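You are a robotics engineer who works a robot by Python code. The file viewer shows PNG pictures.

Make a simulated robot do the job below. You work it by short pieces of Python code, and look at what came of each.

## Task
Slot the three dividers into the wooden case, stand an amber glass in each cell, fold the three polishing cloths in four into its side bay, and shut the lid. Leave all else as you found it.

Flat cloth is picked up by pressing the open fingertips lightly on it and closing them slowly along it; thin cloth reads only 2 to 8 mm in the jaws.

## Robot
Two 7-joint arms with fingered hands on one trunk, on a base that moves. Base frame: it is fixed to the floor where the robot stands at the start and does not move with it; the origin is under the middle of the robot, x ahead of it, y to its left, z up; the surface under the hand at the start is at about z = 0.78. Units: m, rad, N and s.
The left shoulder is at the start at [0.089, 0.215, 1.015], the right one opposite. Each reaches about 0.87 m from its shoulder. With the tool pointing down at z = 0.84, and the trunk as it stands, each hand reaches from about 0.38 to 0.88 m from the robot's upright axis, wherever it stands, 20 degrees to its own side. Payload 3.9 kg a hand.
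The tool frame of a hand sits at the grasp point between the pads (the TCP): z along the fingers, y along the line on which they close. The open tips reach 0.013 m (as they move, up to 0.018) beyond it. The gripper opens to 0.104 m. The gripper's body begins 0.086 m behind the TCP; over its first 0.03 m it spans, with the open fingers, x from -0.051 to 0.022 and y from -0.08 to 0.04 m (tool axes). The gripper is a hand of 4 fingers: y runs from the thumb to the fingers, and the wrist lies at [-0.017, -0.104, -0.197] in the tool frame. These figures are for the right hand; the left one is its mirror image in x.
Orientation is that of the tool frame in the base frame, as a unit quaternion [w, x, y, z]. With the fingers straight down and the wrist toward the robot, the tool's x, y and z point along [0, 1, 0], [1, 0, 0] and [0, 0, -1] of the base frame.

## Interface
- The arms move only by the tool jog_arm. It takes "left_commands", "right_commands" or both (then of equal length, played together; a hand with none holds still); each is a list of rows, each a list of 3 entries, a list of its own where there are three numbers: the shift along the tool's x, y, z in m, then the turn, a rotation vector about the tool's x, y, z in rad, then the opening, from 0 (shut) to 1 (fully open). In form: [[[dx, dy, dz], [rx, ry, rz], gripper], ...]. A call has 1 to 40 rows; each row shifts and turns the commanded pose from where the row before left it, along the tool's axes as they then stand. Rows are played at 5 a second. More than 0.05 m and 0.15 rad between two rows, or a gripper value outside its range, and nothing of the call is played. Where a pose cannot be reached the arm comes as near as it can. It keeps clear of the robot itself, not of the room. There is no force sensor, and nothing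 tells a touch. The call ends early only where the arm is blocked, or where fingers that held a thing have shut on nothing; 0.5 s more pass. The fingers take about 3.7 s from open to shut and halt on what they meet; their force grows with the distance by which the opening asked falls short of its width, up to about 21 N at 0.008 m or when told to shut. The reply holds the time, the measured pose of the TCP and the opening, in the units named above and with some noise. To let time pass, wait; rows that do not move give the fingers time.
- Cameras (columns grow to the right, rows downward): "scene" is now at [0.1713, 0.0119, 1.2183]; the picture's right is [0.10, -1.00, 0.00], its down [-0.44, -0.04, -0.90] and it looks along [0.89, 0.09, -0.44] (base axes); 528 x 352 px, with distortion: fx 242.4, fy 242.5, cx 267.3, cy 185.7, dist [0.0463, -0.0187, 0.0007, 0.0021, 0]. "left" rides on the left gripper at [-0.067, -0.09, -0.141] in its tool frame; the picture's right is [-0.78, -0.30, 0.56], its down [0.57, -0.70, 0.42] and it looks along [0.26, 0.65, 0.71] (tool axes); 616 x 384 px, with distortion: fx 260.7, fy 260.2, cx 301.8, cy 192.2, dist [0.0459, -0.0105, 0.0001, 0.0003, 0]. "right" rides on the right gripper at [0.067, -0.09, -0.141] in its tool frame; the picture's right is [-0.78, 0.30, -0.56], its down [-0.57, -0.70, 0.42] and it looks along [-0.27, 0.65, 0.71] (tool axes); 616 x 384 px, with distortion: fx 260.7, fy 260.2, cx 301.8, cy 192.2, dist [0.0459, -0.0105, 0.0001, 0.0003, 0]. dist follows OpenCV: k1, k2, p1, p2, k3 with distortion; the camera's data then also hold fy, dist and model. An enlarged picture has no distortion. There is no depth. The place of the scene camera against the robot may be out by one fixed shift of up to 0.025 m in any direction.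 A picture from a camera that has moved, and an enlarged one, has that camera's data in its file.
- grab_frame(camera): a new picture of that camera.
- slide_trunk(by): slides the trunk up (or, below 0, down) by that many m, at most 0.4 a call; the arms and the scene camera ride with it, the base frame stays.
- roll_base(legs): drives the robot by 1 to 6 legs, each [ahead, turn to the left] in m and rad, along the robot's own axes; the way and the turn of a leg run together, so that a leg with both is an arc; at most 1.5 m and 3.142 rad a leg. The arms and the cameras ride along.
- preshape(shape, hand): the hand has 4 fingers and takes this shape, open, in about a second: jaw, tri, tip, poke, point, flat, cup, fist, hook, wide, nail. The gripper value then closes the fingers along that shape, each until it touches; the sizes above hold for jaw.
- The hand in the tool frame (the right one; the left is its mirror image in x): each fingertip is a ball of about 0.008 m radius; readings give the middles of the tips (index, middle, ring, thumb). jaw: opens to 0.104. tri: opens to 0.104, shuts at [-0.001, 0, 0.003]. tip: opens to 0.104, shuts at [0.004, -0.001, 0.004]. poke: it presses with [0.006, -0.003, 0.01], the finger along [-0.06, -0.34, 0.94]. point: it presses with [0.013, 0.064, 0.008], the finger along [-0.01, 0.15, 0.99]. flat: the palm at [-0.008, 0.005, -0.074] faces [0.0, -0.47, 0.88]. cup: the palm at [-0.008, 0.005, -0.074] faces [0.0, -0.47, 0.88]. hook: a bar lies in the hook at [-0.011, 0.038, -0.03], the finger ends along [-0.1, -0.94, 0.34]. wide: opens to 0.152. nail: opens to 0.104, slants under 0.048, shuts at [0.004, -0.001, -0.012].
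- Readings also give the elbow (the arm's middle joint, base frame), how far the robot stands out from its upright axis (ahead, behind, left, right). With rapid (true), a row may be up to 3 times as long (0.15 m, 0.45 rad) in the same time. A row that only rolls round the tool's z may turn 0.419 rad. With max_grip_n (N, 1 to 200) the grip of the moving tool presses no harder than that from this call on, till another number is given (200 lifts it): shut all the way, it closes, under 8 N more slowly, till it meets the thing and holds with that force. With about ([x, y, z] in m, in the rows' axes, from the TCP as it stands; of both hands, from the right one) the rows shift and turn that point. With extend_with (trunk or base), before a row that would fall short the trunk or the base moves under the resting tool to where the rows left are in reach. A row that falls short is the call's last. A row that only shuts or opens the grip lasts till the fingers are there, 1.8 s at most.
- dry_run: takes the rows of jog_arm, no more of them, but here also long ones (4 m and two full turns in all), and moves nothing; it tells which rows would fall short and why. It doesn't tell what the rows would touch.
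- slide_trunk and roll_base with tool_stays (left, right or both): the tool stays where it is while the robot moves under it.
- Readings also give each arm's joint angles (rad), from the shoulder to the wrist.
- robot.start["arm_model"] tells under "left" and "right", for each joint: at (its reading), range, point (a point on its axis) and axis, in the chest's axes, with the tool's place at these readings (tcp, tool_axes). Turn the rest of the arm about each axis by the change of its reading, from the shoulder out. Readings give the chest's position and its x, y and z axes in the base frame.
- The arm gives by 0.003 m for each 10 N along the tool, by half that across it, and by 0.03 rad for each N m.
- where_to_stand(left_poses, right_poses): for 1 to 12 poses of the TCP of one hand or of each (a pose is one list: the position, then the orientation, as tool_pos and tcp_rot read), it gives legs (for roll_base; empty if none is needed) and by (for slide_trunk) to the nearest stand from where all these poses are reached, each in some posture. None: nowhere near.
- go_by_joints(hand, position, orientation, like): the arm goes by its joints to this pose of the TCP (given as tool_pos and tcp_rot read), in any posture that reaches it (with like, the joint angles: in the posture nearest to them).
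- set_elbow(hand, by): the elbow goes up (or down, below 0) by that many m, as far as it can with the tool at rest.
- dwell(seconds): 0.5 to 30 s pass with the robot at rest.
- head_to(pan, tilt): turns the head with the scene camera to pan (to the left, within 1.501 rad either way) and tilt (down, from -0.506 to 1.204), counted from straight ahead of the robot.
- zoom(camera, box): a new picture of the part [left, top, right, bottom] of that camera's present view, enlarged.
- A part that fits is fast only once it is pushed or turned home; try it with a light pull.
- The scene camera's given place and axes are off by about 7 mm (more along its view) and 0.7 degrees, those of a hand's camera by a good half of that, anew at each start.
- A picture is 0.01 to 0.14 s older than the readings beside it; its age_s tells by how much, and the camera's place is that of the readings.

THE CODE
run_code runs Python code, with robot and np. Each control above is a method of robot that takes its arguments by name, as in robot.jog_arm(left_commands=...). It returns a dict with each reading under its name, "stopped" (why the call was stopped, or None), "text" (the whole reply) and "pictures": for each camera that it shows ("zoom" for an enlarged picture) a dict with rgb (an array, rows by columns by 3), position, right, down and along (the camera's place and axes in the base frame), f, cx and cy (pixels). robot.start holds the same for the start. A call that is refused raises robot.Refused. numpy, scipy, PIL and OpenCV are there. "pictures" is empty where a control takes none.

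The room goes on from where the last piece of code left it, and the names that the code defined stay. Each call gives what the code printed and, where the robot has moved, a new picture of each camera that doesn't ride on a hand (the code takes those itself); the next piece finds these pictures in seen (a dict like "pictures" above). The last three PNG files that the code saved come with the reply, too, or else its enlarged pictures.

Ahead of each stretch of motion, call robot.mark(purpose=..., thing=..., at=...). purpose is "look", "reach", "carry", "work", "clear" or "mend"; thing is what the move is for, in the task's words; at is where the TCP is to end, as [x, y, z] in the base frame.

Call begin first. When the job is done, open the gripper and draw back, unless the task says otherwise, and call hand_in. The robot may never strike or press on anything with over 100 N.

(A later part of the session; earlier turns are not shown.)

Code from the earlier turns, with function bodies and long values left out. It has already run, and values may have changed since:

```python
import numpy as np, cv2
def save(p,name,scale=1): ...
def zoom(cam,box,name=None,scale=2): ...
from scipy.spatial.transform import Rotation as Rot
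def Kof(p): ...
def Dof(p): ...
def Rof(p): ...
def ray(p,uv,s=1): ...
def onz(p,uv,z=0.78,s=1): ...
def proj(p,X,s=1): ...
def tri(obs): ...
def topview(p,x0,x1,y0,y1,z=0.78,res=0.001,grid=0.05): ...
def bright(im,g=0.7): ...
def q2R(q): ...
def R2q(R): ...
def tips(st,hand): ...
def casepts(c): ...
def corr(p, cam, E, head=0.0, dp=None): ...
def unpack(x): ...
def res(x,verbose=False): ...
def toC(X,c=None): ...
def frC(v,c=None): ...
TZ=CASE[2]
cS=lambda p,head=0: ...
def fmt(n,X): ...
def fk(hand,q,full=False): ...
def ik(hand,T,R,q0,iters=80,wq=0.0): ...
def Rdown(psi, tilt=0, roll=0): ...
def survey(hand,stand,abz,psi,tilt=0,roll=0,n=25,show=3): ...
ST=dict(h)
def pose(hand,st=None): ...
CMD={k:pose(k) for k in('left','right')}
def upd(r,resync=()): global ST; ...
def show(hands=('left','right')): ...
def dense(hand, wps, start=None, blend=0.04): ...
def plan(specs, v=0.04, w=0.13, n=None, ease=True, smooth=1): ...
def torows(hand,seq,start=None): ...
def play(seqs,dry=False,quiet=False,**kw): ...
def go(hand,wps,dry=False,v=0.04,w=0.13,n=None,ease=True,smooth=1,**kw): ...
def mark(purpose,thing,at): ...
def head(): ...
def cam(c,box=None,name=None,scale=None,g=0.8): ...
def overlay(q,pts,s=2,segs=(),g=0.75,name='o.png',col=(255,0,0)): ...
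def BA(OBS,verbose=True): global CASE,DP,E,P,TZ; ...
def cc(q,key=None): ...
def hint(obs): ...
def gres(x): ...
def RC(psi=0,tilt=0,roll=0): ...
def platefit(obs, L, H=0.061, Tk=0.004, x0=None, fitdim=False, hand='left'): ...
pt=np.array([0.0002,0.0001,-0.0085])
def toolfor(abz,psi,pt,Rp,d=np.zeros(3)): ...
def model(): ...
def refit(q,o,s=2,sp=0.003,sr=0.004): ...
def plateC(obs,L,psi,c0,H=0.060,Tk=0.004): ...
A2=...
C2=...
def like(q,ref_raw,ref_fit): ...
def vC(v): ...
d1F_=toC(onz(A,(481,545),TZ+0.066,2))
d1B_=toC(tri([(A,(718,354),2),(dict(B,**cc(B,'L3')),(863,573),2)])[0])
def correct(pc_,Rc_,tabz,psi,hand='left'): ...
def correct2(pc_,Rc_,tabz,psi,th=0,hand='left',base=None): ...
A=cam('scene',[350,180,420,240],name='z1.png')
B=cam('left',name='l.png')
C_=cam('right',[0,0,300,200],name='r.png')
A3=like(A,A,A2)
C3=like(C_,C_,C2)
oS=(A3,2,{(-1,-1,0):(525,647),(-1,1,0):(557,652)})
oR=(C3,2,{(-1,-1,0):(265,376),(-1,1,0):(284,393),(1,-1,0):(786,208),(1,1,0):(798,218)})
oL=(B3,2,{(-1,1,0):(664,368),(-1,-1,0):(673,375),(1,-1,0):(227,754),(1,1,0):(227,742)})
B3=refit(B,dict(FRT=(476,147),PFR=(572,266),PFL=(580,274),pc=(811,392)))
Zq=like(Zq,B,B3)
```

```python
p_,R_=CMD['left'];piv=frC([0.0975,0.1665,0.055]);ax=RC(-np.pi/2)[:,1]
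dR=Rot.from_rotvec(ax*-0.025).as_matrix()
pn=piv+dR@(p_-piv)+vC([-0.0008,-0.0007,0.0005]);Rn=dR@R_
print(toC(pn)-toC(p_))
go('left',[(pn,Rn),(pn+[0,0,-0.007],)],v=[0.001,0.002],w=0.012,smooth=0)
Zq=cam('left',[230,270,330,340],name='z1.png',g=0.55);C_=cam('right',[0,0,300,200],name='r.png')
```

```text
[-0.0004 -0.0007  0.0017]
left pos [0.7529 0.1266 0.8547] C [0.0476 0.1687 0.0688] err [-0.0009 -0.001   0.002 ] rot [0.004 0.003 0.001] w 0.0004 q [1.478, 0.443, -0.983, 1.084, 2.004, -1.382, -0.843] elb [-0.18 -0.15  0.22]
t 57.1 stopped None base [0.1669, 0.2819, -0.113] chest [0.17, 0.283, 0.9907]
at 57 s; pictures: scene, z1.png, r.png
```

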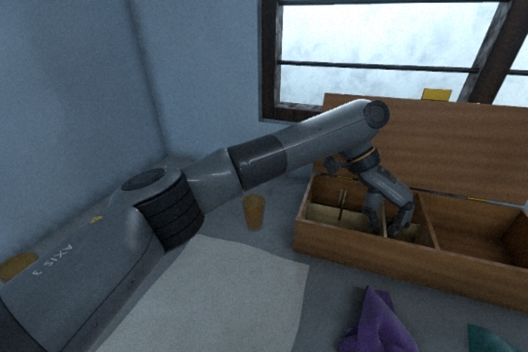

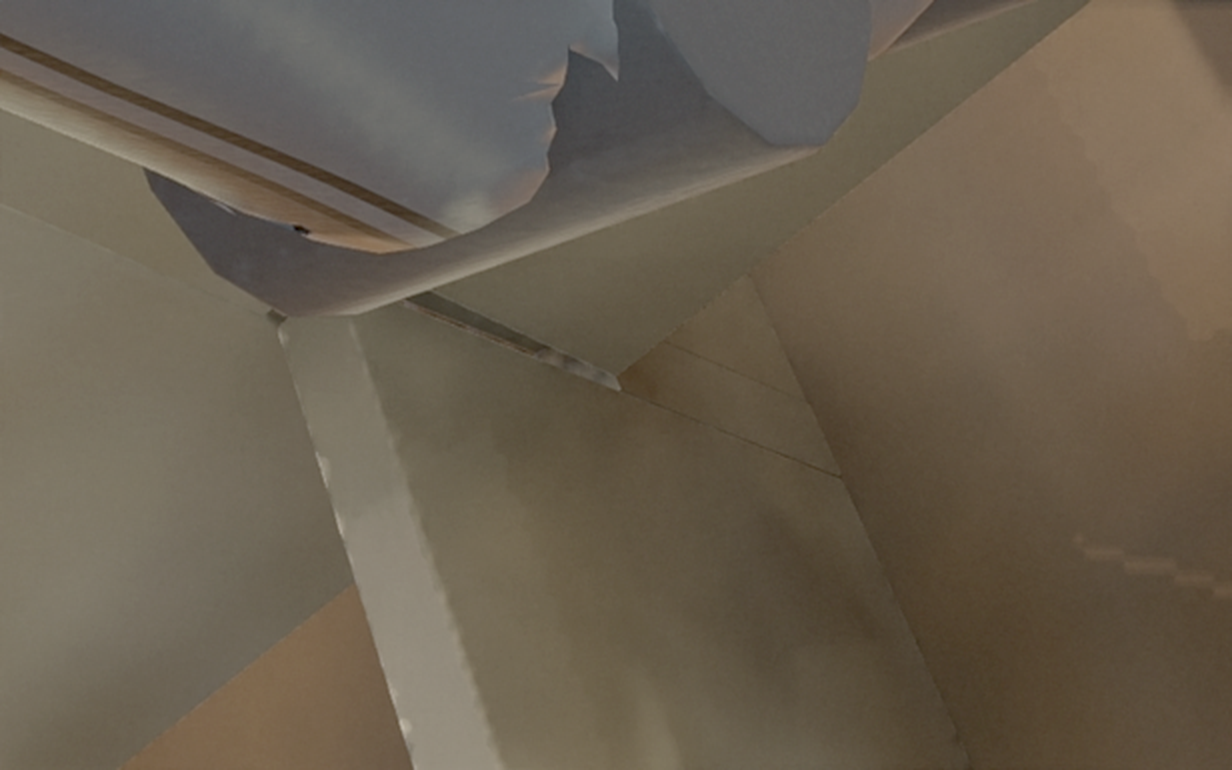

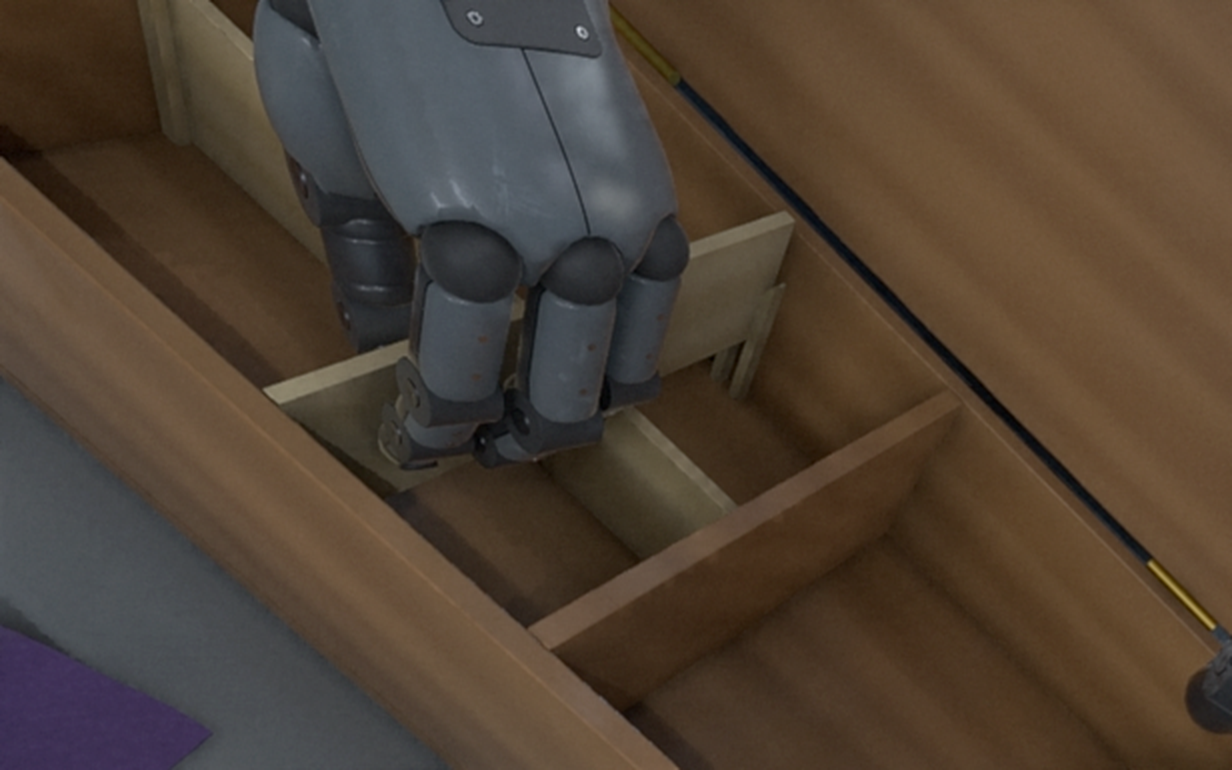

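```python
p_,R_=CMD['left'];piv=frC([0.0975,0.1665,0.07]);ax=RC(-np.pi/2)[:,1]
dR=Rot.from_rotvec(ax*-0.03).as_matrix()
p1=p_+[0,0,0.004]
pn=piv+dR@(p1-piv)+vC([-0.0005,0,0.0]);Rn=dR@R_
print(toC(pn)-toC(p_))
go('left',[(p1,),(pn,Rn)],v=[0.004,0.002],w=0.015,smooth=0)
Zq=cam('left',[230,270,330,340],name='z1.png',g=0.55);C_=cam('right',[0,0,300,200],name='r.png')
```

```text
[-0.0005  0.      0.0055]
left pos [0.7534 0.1266 0.8584] C [0.0481 0.1686 0.0725] err [ 0.     -0.001   0.0003] rot [-0.    -0.002 -0.   ] w 0.0004 q [1.492, 0.419, -0.97, 1.028, 2.021, -1.419, -0.846] elb [-0.18 -0.14  0.22]
t 58.2 stopped None base [0.1669, 0.2819, -0.113] chest [0.1704, 0.2827, 0.9907]
at 58 s; pictures: scene, z1.png, r.png
```

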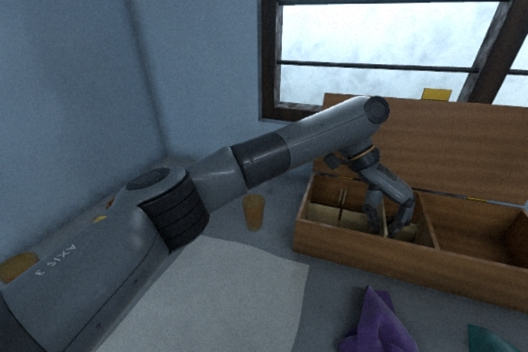

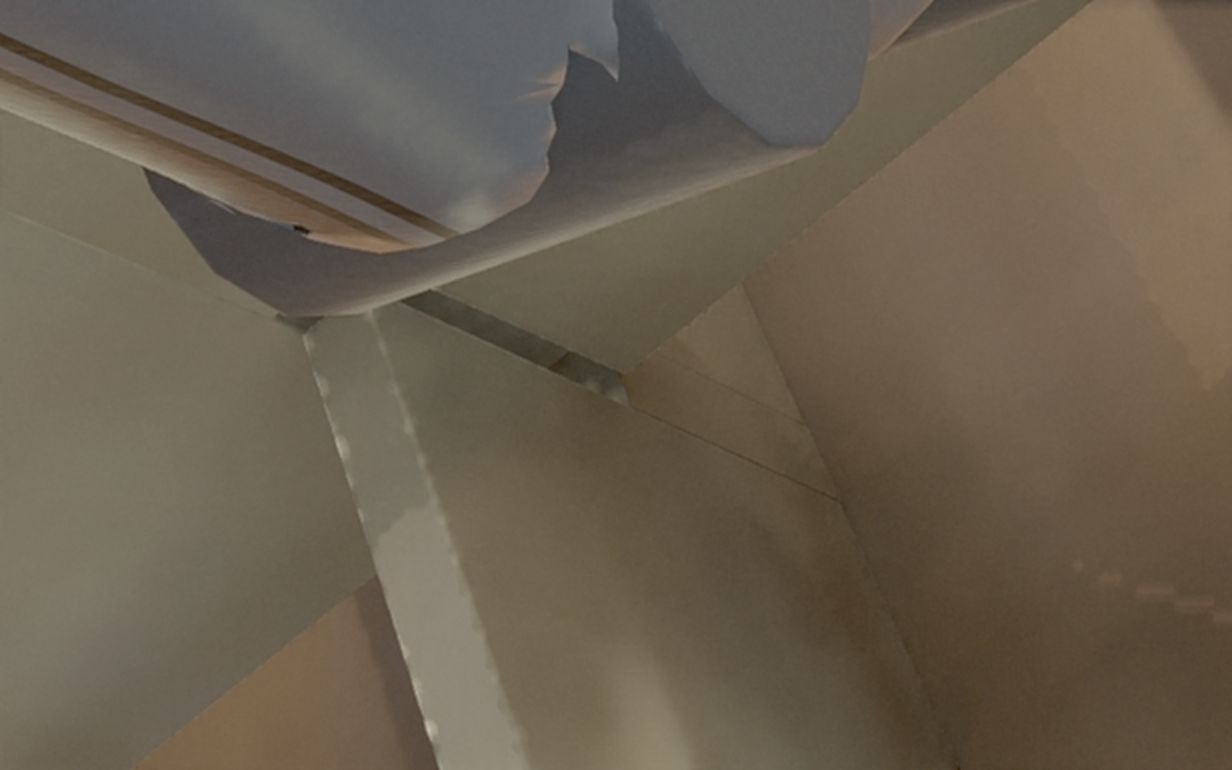

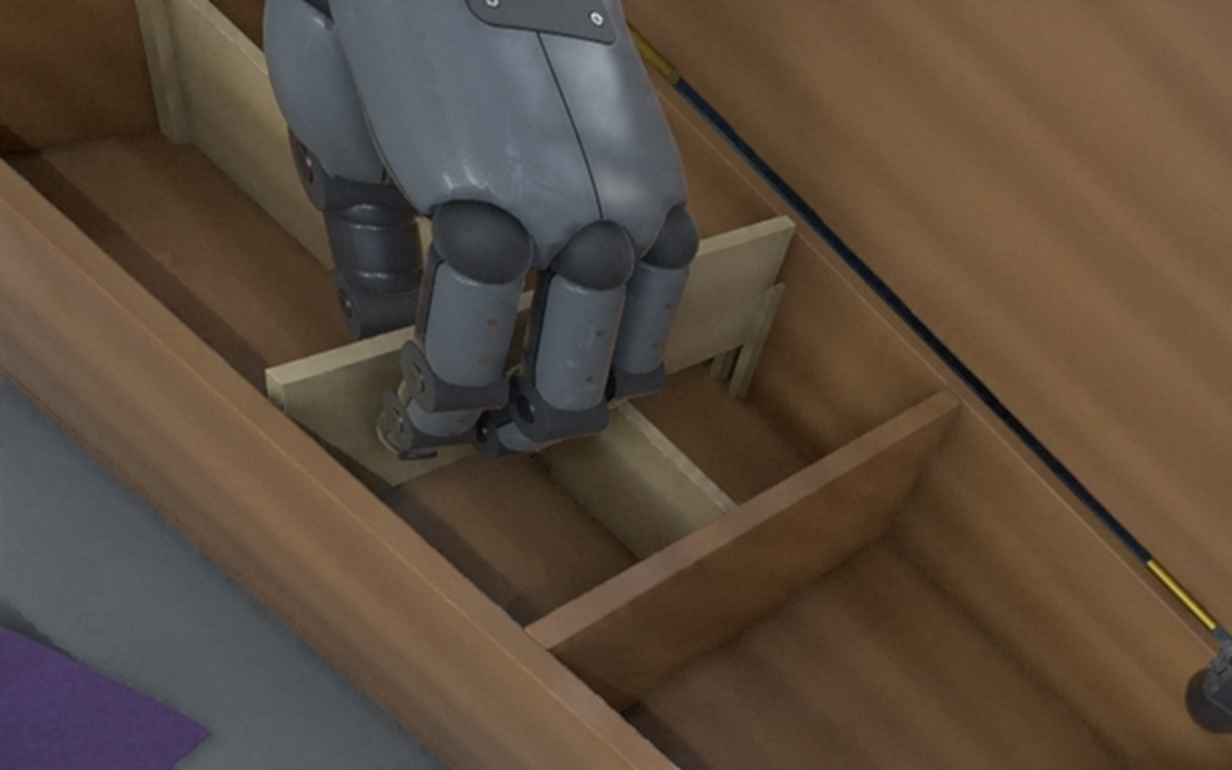

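```python
go('left',[(CMD['left'][0]+[0,0,-0.006],)],v=0.002)
Zq=cam('left',[230,270,330,340],name='z1.png',g=0.55);C_=cam('right',[0,0,300,200],name='r.png')
```

```text
left pos [0.7534 0.1269 0.8524] C [0.0481 0.1683 0.0665] err [ 0.     -0.0007  0.0003] rot [ 0.002 -0.001 -0.   ] w 0.0004 q [1.482, 0.419, -0.974, 1.033, 2.016, -1.41, -0.85] elb [-0.18 -0.14  0.22]
t 59.4 stopped None base [0.1669, 0.2819, -0.113] chest [0.1703, 0.2829, 0.9907]
at 59 s; pictures: scene, z1.png, r.png
```

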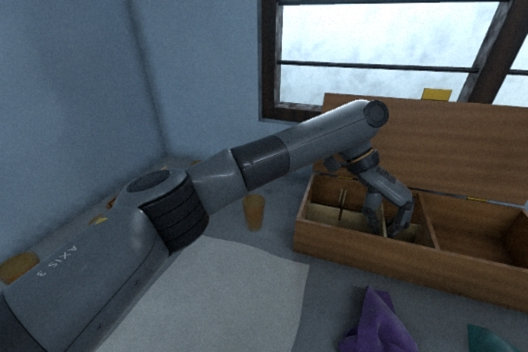

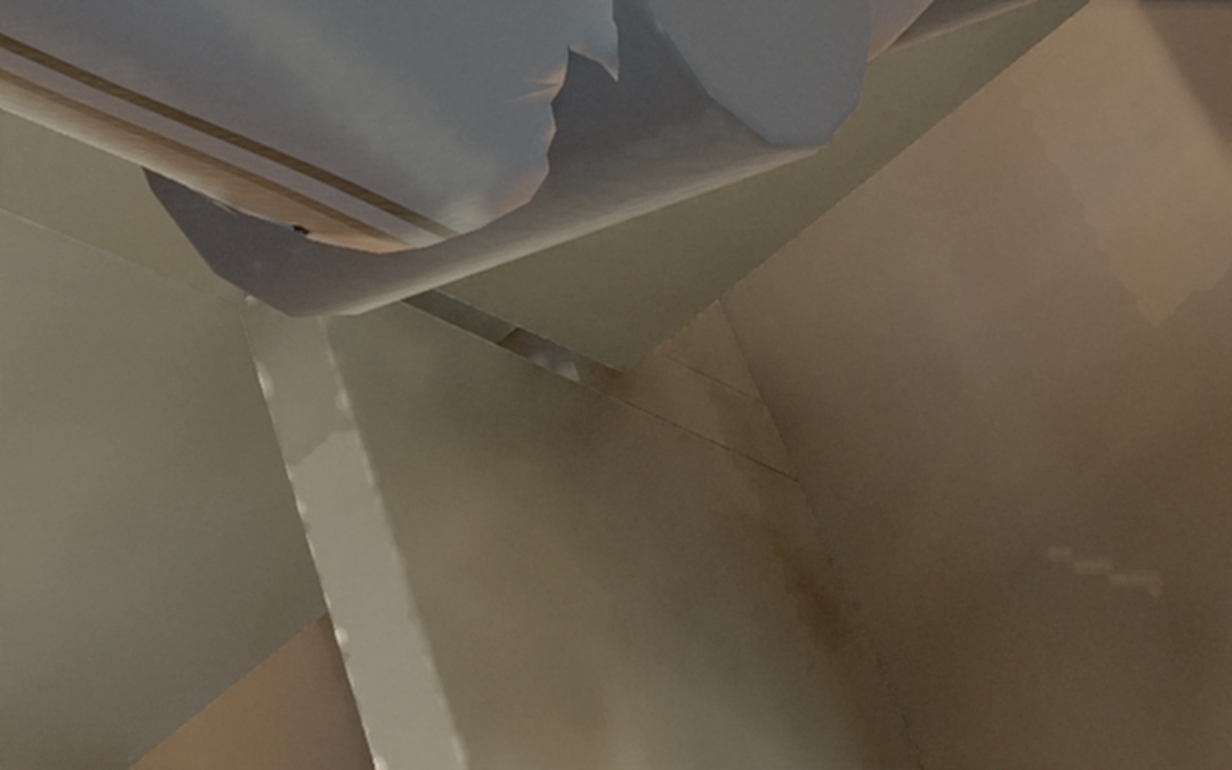

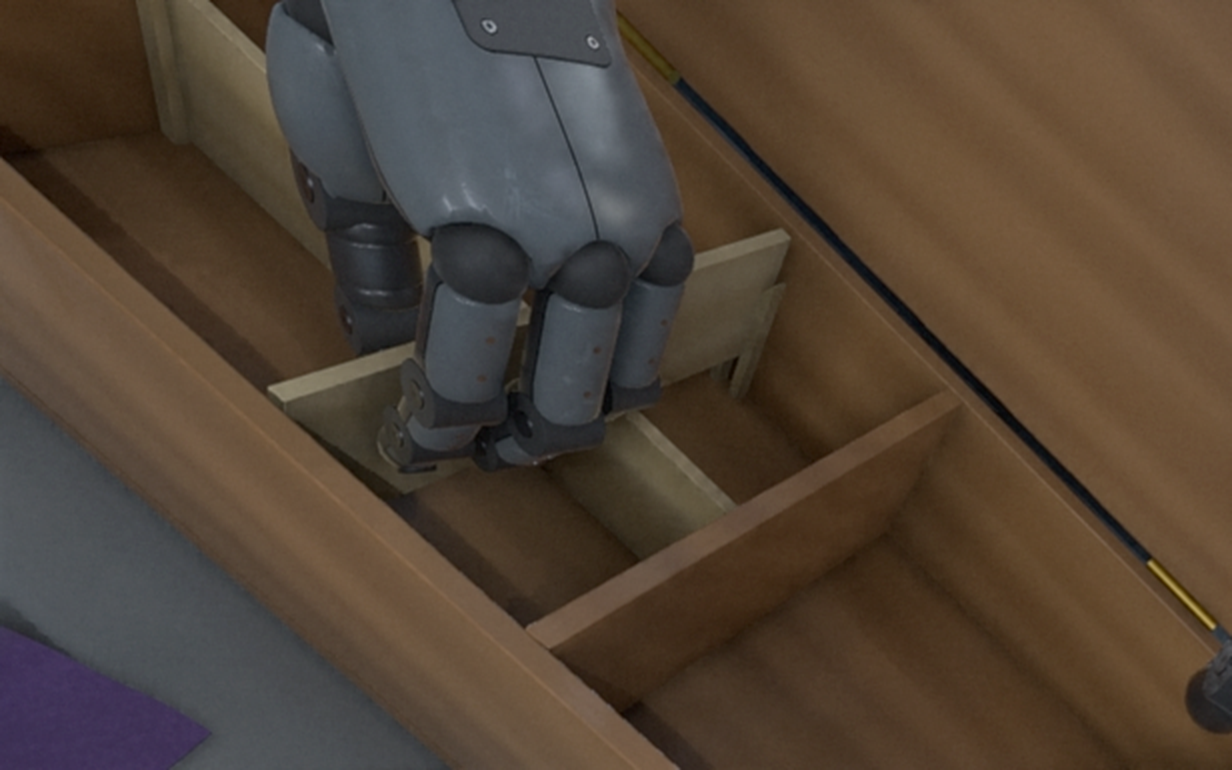

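```python
go('left',[(CMD['left'][0]+[0,0,-0.013],)],v=0.004)
pL=CMD['left'][0].copy()
mark('clear','short divider',pL+[0,0,0.08])
go('left',[(pL,None,0.16)],n=1,quiet=True)
B=cam('left',name='l.png');C_=cam('right',[0,0,300,200],name='r.png')
```

```text
left pos [0.7531 0.1265 0.84  ] C [0.0478 0.1688 0.0541] err [-0.0003 -0.0011  0.0009] rot [ 0.002 -0.001 -0.   ] w 0.0004 q [1.461, 0.414, -0.979, 1.04, 2.004, -1.396, -0.859] elb [-0.18 -0.14  0.21]
t 60.7 stopped None base [0.1669, 0.2819, -0.113] chest [0.1703, 0.2829, 0.9907]
at 62 s; pictures: scene, l.png, r.png
```

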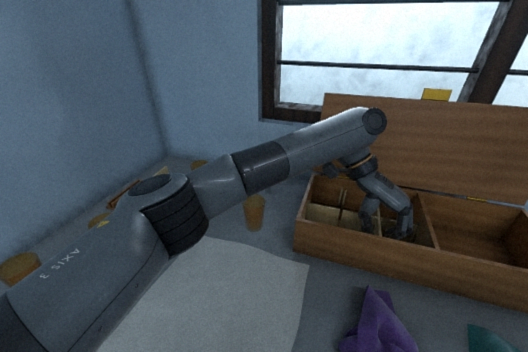

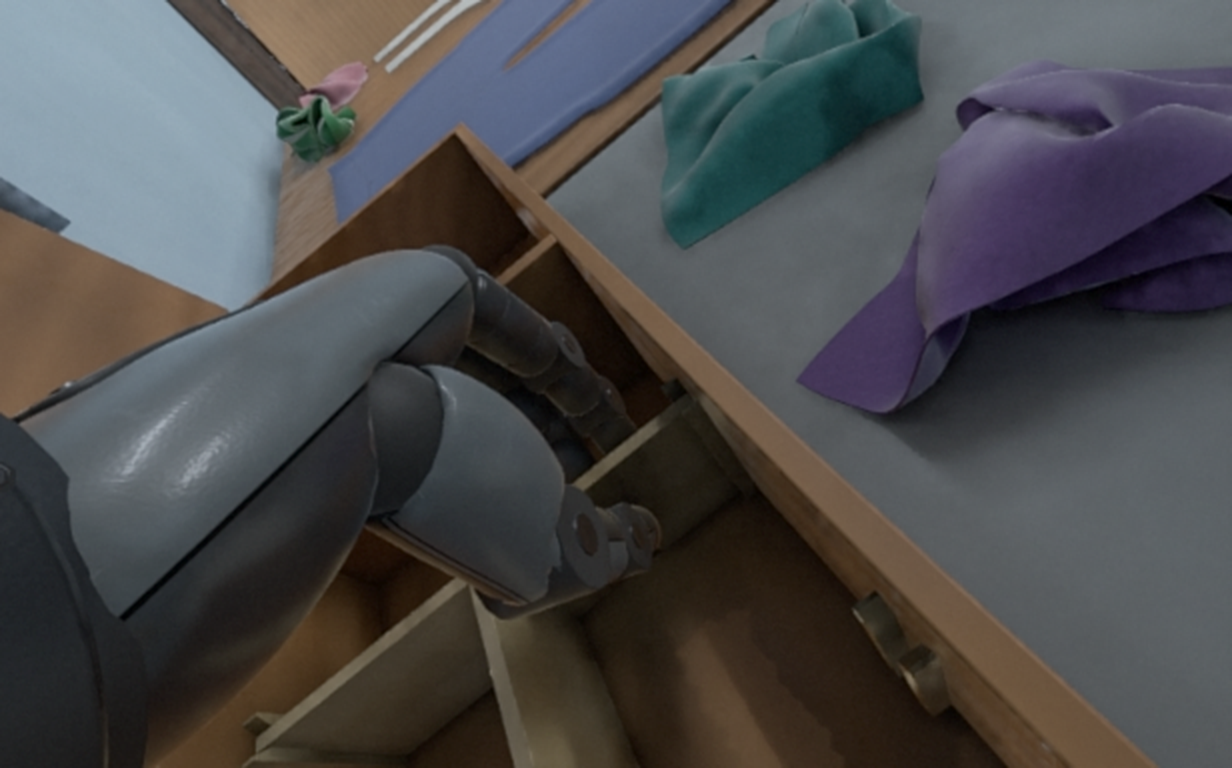

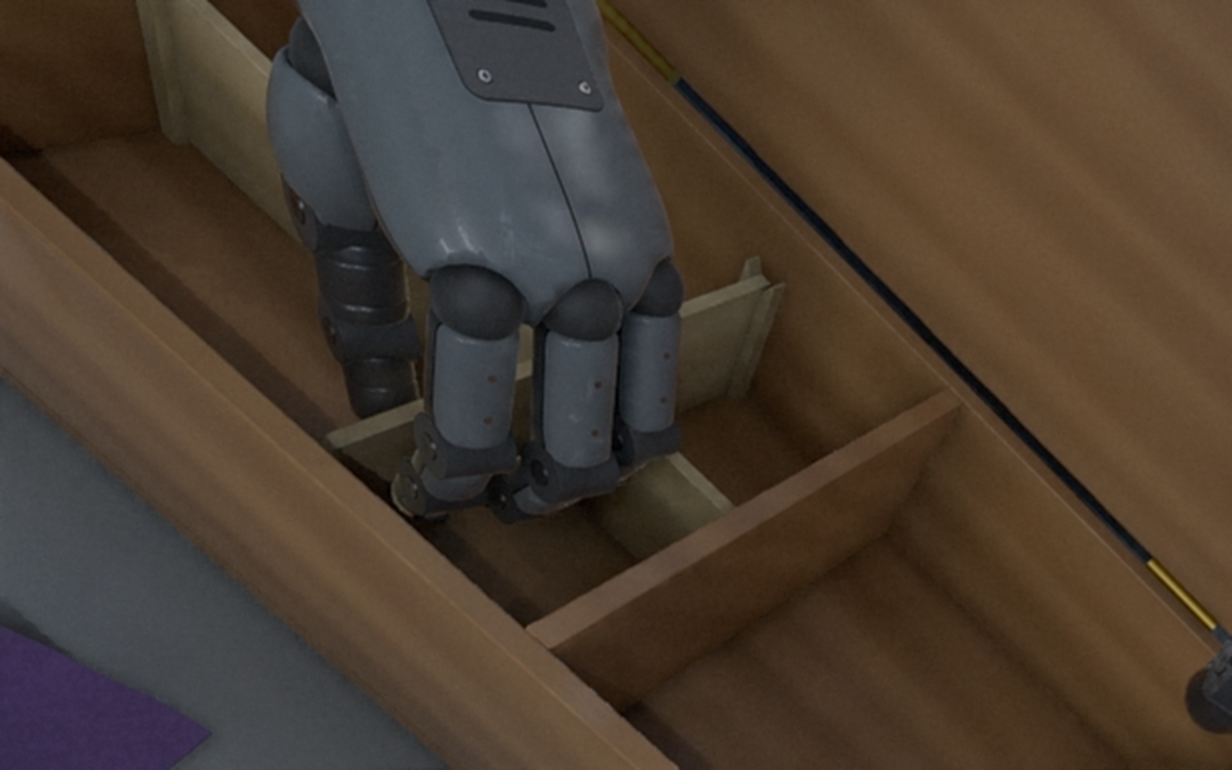

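```python
F_,B_=d1F_,d1B_
u=(B_-F_);ang=np.arctan2(-u[1],u[0]);u/=np.linalg.norm(u);c=(F_+B_)/2+u*0.050;print(ang,c)
Rp=Rot.from_rotvec([0.055,0.0,-0.145]).as_matrix()
gt,gR=toolfor([c[0],c[1],0.0655],np.pi/2+ang,pt,Rp,DP['L3'])
wp=[(pL+[0,0,0.03],),(pL+vC([0.0,-0.02,0.085]),RC(-1.3),0.2),(frC([0.05,-0.10,0.175]),RC(0.0)),(frC([0.085,-0.33,0.16]),RC(1.25)),(gt+[0,0,0.06],gR),(gt+[0,0,0.022],),(gt,)]
r=go('left',wp,dry=True)
if 'every row' in r['text']:
    mark('reach','short divider',gt)
    go('left',wp,v=[0.02,0.04,0.045,0.045,0.04,0.025,0.012],w=0.14)
    B=cam('left',name='l0.png')
    go('left',[(gt,None,0.0)],n=1,quiet=True);print(ST['left_fingertips'])
    mark('carry','short divider',frC([0.048,0.0868,0.16]))
    go('left',[(gt+[0,0,0.03],),(gt+[0,0,0.10],)],v=[0.012,0.03])
    print(ST['left_fingertips'])
    A=cam('scene',[60,100,200,230],name='z1.png');B=cam('left',name='l.png')
```

```text
0.06672366926349402 [ 0.1005 -0.4202  0.0661]
dry 30 every row is in reach
left fingertips at the last pose, as now bent (base frame): [[0.903, 0.717, 0.839], [0.884, 0.721, 0.839], [0.865, 0.725, 0.843], [0.888, 0.686, 0.838]]
left pos [0.8912 0.7032 0.8418] C [ 0.1025 -0.4217  0.0559] err [ 0.0004 -0.0008  0.0001] rot [ 0.003  0.002 -0.001] w 0.0213 q [1.436, 1.206, -1.501, 1.269, 1.11, -1.592, 1.841] elb [-0.27 -0.34  0.26]
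t 68.9 stopped None base [0.1669, 0.2819, -0.113] chest [0.1705, 0.2833, 0.9885]
[[-0.0068, 0.0072, 0.0044], [0.0109, 0.0066, 0.0024], [0.0295, 0.0032, 0.0005], [0.0001, -0.0092, 0.0018]]
left pos [0.8918 0.7035 0.9424] C [ 0.103  -0.4221  0.1565] err [ 0.001  -0.0005  0.0007] rot [ 0.003  0.002 -0.001] w 0.0011 q [1.592, 1.196, -1.47, 1.169, 1.134, -1.716, 1.691] elb [-0.27 -0.32  0.29]
t 72.4 stopped None base [0.1669, 0.2819, -0.113] chest [0.1704, 0.2833, 0.9882]
[[-0.0068, 0.0072, 0.0044], [0.0105, 0.0054, 0.0025], [0.0295, 0.0032, 0.0005], [0.0001, -0.0092, 0.0018]]
at 72 s; pictures: scene, l0.png, z1.png, l.png
```

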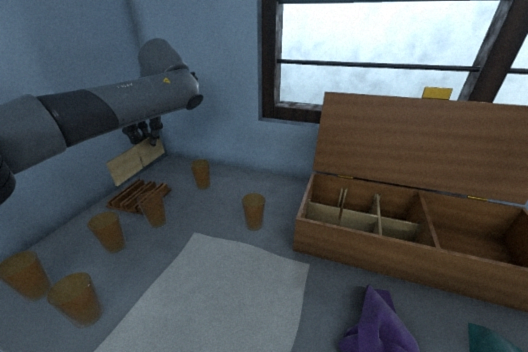

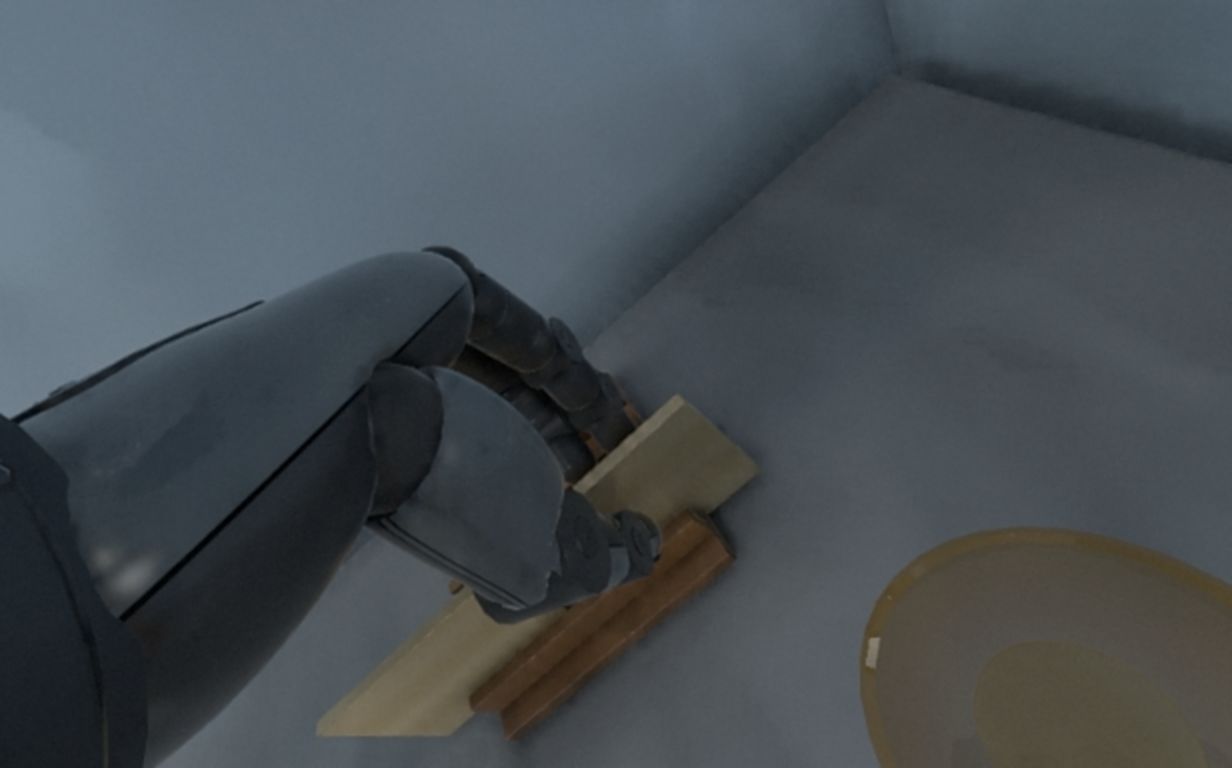

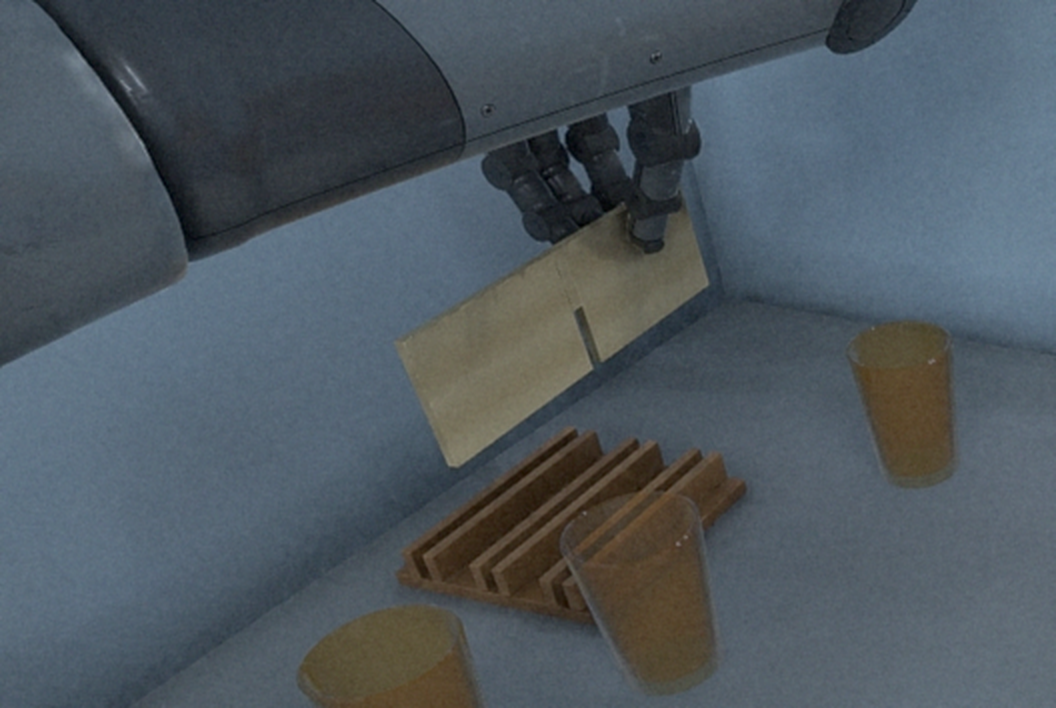

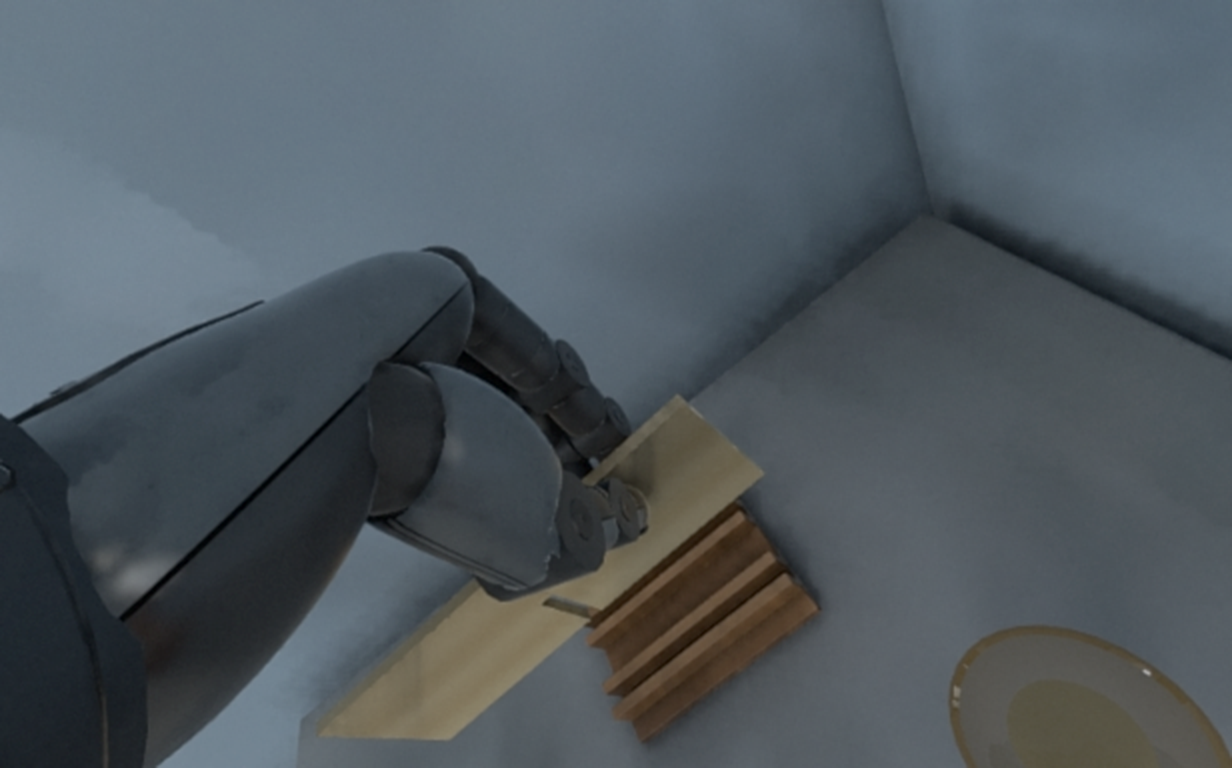

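```python
oL=(B,2,{(-1,1,0):(678,394),(-1,-1,0):(686,400),(-1,-1,1):(765,474),(1,-1,0):(319,735),(1,1,0):(318,723),(1,-1,1):(449,740)})
oS=(A,2,{(1,1,0):(394,341),(1,-1,0):(404,344),(1,-1,1):(456,468),(1,1,1):(447,465),(-1,-1,1):(710,284)})
pt2,Rp2,dd=platefit([oL,oS],0.1757,H=0.06,Tk=0.0047,x0=[0.048,0,-0.01,0,0,-0.13])
p1,R1_=toolfor([0.0964+0.0015,0.0868+0.001,0.159],-np.pi/2,pt2,Rp2)
wp=[(frC([0.07,-0.30,0.185]),RC(0.9)),(frC([0.05,-0.14,0.19]),RC(-0.2)),(frC([0.046,0.03,0.18]),RC(-1.3)),(p1,R1_)]
r=go('left',wp,dry=True)
if 'every row' in r['text']:
    mark('carry','short divider',p1)
    go('left',wp,v=0.045,w=0.14)
    A=cam('scene',[290,130,450,270],name='z1.png');B=cam('left',name='l.png');C_=cam('right',[0,0,240,150],name='r.png')
```

```text
plate [ 0.0492 -0.0064 -0.0086  0.0818 -0.0135 -0.1363  0.1757  0.06   -0.0013  0.0002  0.0008] res [ 0.3 -0.1 -0.5  3.1  0.8 -0.8 -2.4  1.  -0.6 -1.2  2.7 -2.  -0.7  0.1 -1.  -1.7  2.5 -0.5  2.3  1.1 -3.6  1.3 -1.   0.2  0.6  0.   0. ]
dry 27 every row is in reach
left fingertips at the last pose, as now bent (base frame): [[0.756, 0.2, 0.934], [0.774, 0.197, 0.935], [0.793, 0.194, 0.939], [0.767, 0.214, 0.935]]
left pos [0.7644 0.2051 0.9372] C [0.0478 0.0894 0.1513] err [-0.0007 -0.001   0.0014] rot [ 0.003  0.    -0.   ] w 0.0011 q [1.546, 0.764, -0.997, 1.335, 2.126, -1.363, -0.81] elb [-0.2  -0.23  0.26]
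t 77.8 stopped None base [0.1669, 0.2819, -0.113] chest [0.1704, 0.2831, 0.9886]
at 78 s; pictures: scene, z1.png, l.png, r.png
```

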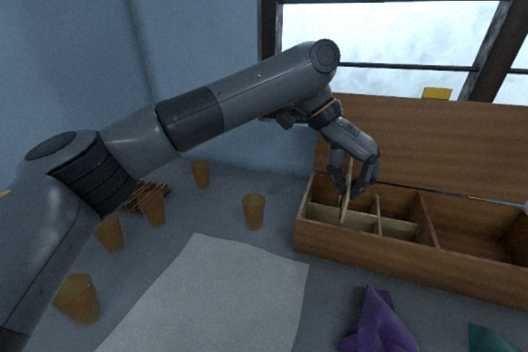

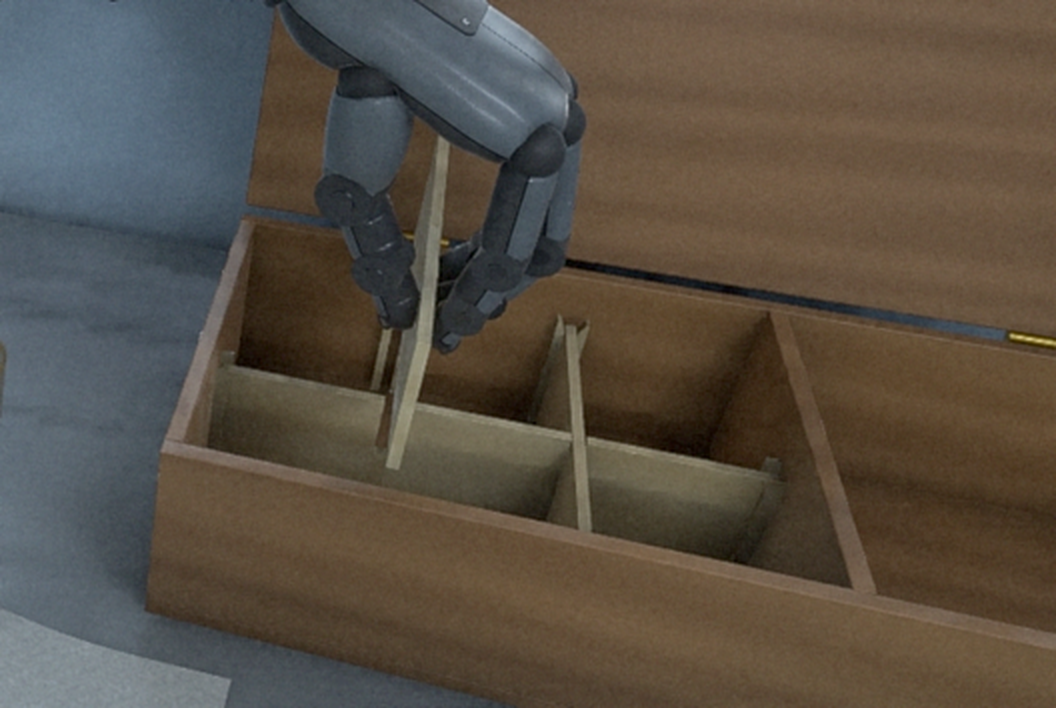

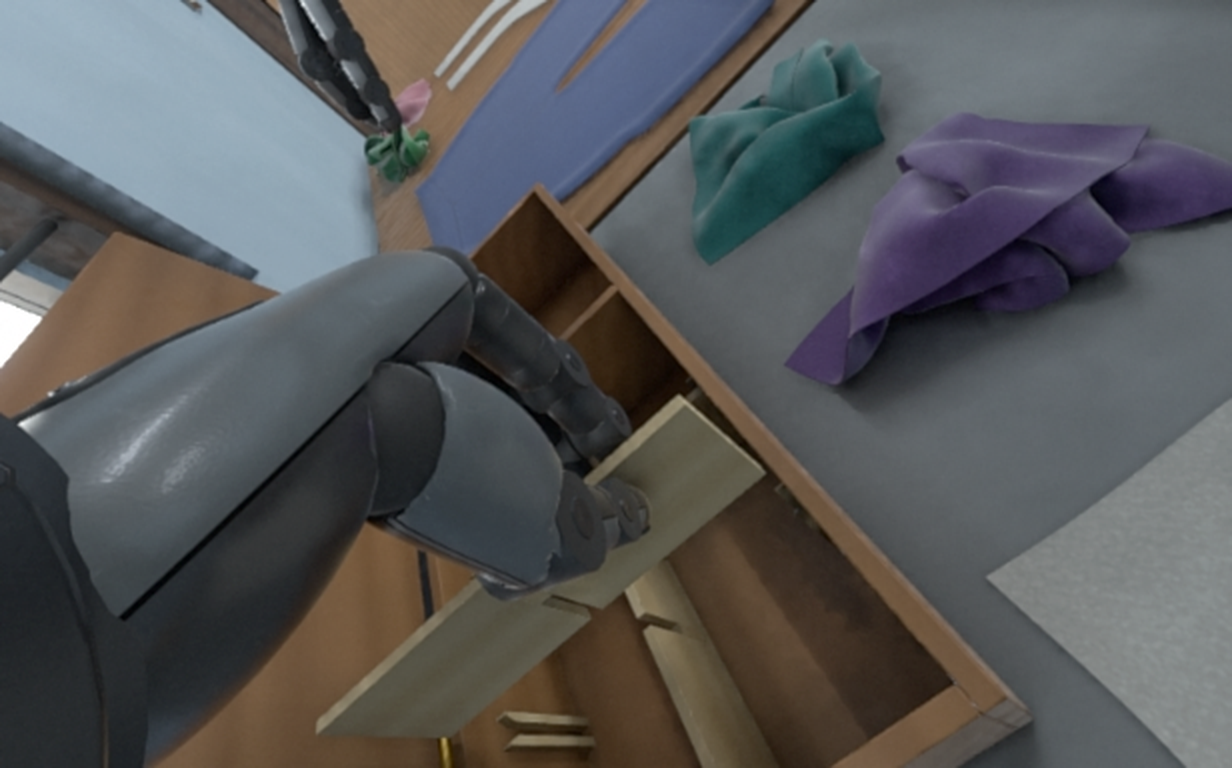

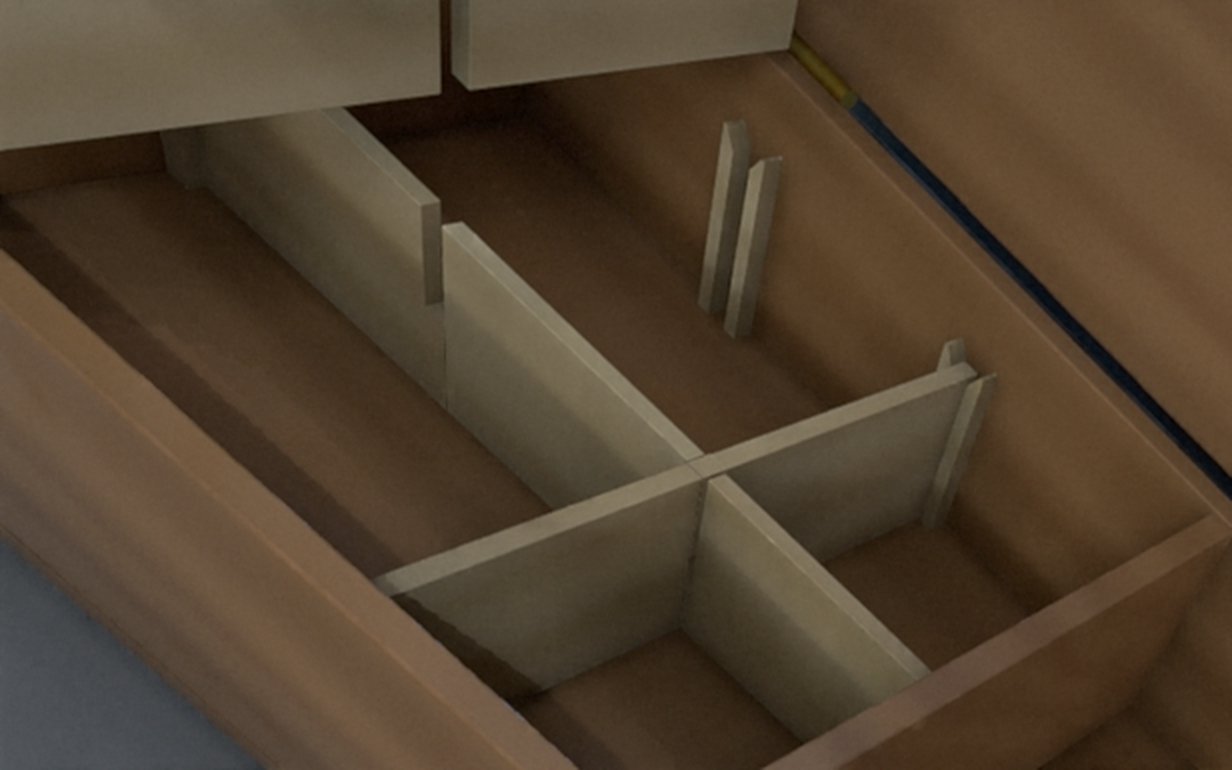

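```python
A3=refit(A,dict(FLT=(160,451),FLB=(146,609),PFL=(854,589),PFR=(877,593),PBL=(769,311),BLT=(243,216),h2a=(1008,336),wc=(230,679),lidBL=(246,205)));C3=like(C_,C_,C2)
B3=refit(B,dict(FRT=(538,183),PFR=(613,286),PFL=(619,293),pc=(784,365),wc=(987,579),iFLT=(953,683),FLT=(1009,691),FLB=(1033,720),gAlb=(594,742),gArb=(588,723),lidTR=(114,232)))
oS=(A3,2,{(-1,-1,0):(415,341),(-1,1,0):(431,343),(-1,-1,1):(385,467),(-1,1,1):(399,469)})
oR=(C3,2,{(1,1,1):(790,49)})
oL=(B3,2,{(-1,1,0):(678,395),(-1,-1,0):(686,401),(-1,-1,1):(765,474),(1,-1,0):(317,733),(1,1,0):(316,722),(1,-1,1):(450,737)})
pc_,Rc_=plateC([oS,oR,oL],0.1757,-np.pi/2,[0.0964,0.0868,0.16],Tk=0.0047)
for uv in((441,94),(470,90),(790,49)):
    o,d=ray(C3,uv,2);oc=toC(o);dc=toC(o+d)-oc;print(oc+dc*(toC(pc_)[1]+0.0023-oc[1])/dc[1])
for uv in((421,206),(439,201),(443,227),(462,222)): print('long',toC(onz(C3,uv,TZ+0.067,2)))
```

```text
scene refit [-0.     -0.0006 -0.0004  0.001  -0.0006  0.    ] [ 0.7 -0.5 -0.3  1.1 -1.2 -0.9  0.3  0.4 -0.2  0.2  0.3 -1.   0.1  0.   0.2  1.2  0.4 -0.8]
left refit [-0.0014 -0.0001  0.0016  0.0036  0.0062 -0.0031] [ 0.1  0.2  0.4 -0.7 -0.9 -2.2  0.5  0.1  0.2 -1.7  2.1 -0.4 -2.7  5.1  0.2 -2.6 -0.1  1.7 -0.5 -0.3  1.2  0.6]
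top centre [0.0979 0.0882 0.1607] rot [ 0.0071 -0.0024  0.0041] dims [0.1761 0.0596] res [ 1.4 -0.2 -0.9  0.5  1.  -0.8 -0.3  0.  -1.3  1.   0.7 -0.9 -0.1  2.3  0.1 -0.4 -1.6  1.2  0.2 -1.9 -0.8  0.4  0.6 -0.5]
corners [[0.1859 0.0881 0.1008]
 [0.0097 0.0874 0.1012]
 [0.186  0.0886 0.1604]
 [0.0099 0.0878 0.1609]]
[0.0943 0.0905 0.1017]
[0.1007 0.0905 0.1017]
[0.1862 0.0905 0.1011]
long [0.0938 0.0843 0.067 ]
long [0.0984 0.0839 0.067 ]
long [0.0938 0.0906 0.067 ]
long [0.0986 0.0903 0.067 ]
at 78 s; pictures: none, as the robot has not moved
```

```python
bb=0.0871
W=[correct2(pc_,Rc_,t,-np.pi/2,th) for t,th in (([0.0960,bb,0.156],0.04),([0.0955,bb,0.1515],0.04),([0.0931,bb,0.151],0.04),([0.0937,bb,0.144],0.03),([0.0958,bb,0.136],0.0))]
mark('carry','short divider',W[-1][0]+[0,0,-0.069])
go('left',W,v=[0.004,0.004,0.0015,0.003,0.004],w=0.02,smooth=0)
A=cam('scene',[290,130,450,270],name='z1.png');B=cam('left',name='l.png');C_=cam('right',[0,0,240,150],name='r.png')
```

```text
left pos [0.7633 0.2072 0.913 ] C [0.0464 0.0874 0.1271] err [ 0.0002 -0.0001  0.0019] rot [-0.006  0.003  0.004] w 0.0008 q [1.491, 0.78, -0.997, 1.386, 2.108, -1.318, -0.824] elb [-0.2  -0.24  0.25]
t 80.3 stopped None base [0.1669, 0.2819, -0.113] chest [0.1705, 0.2833, 0.9886]
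at 80 s; pictures: scene, z1.png, l.png, r.png
```

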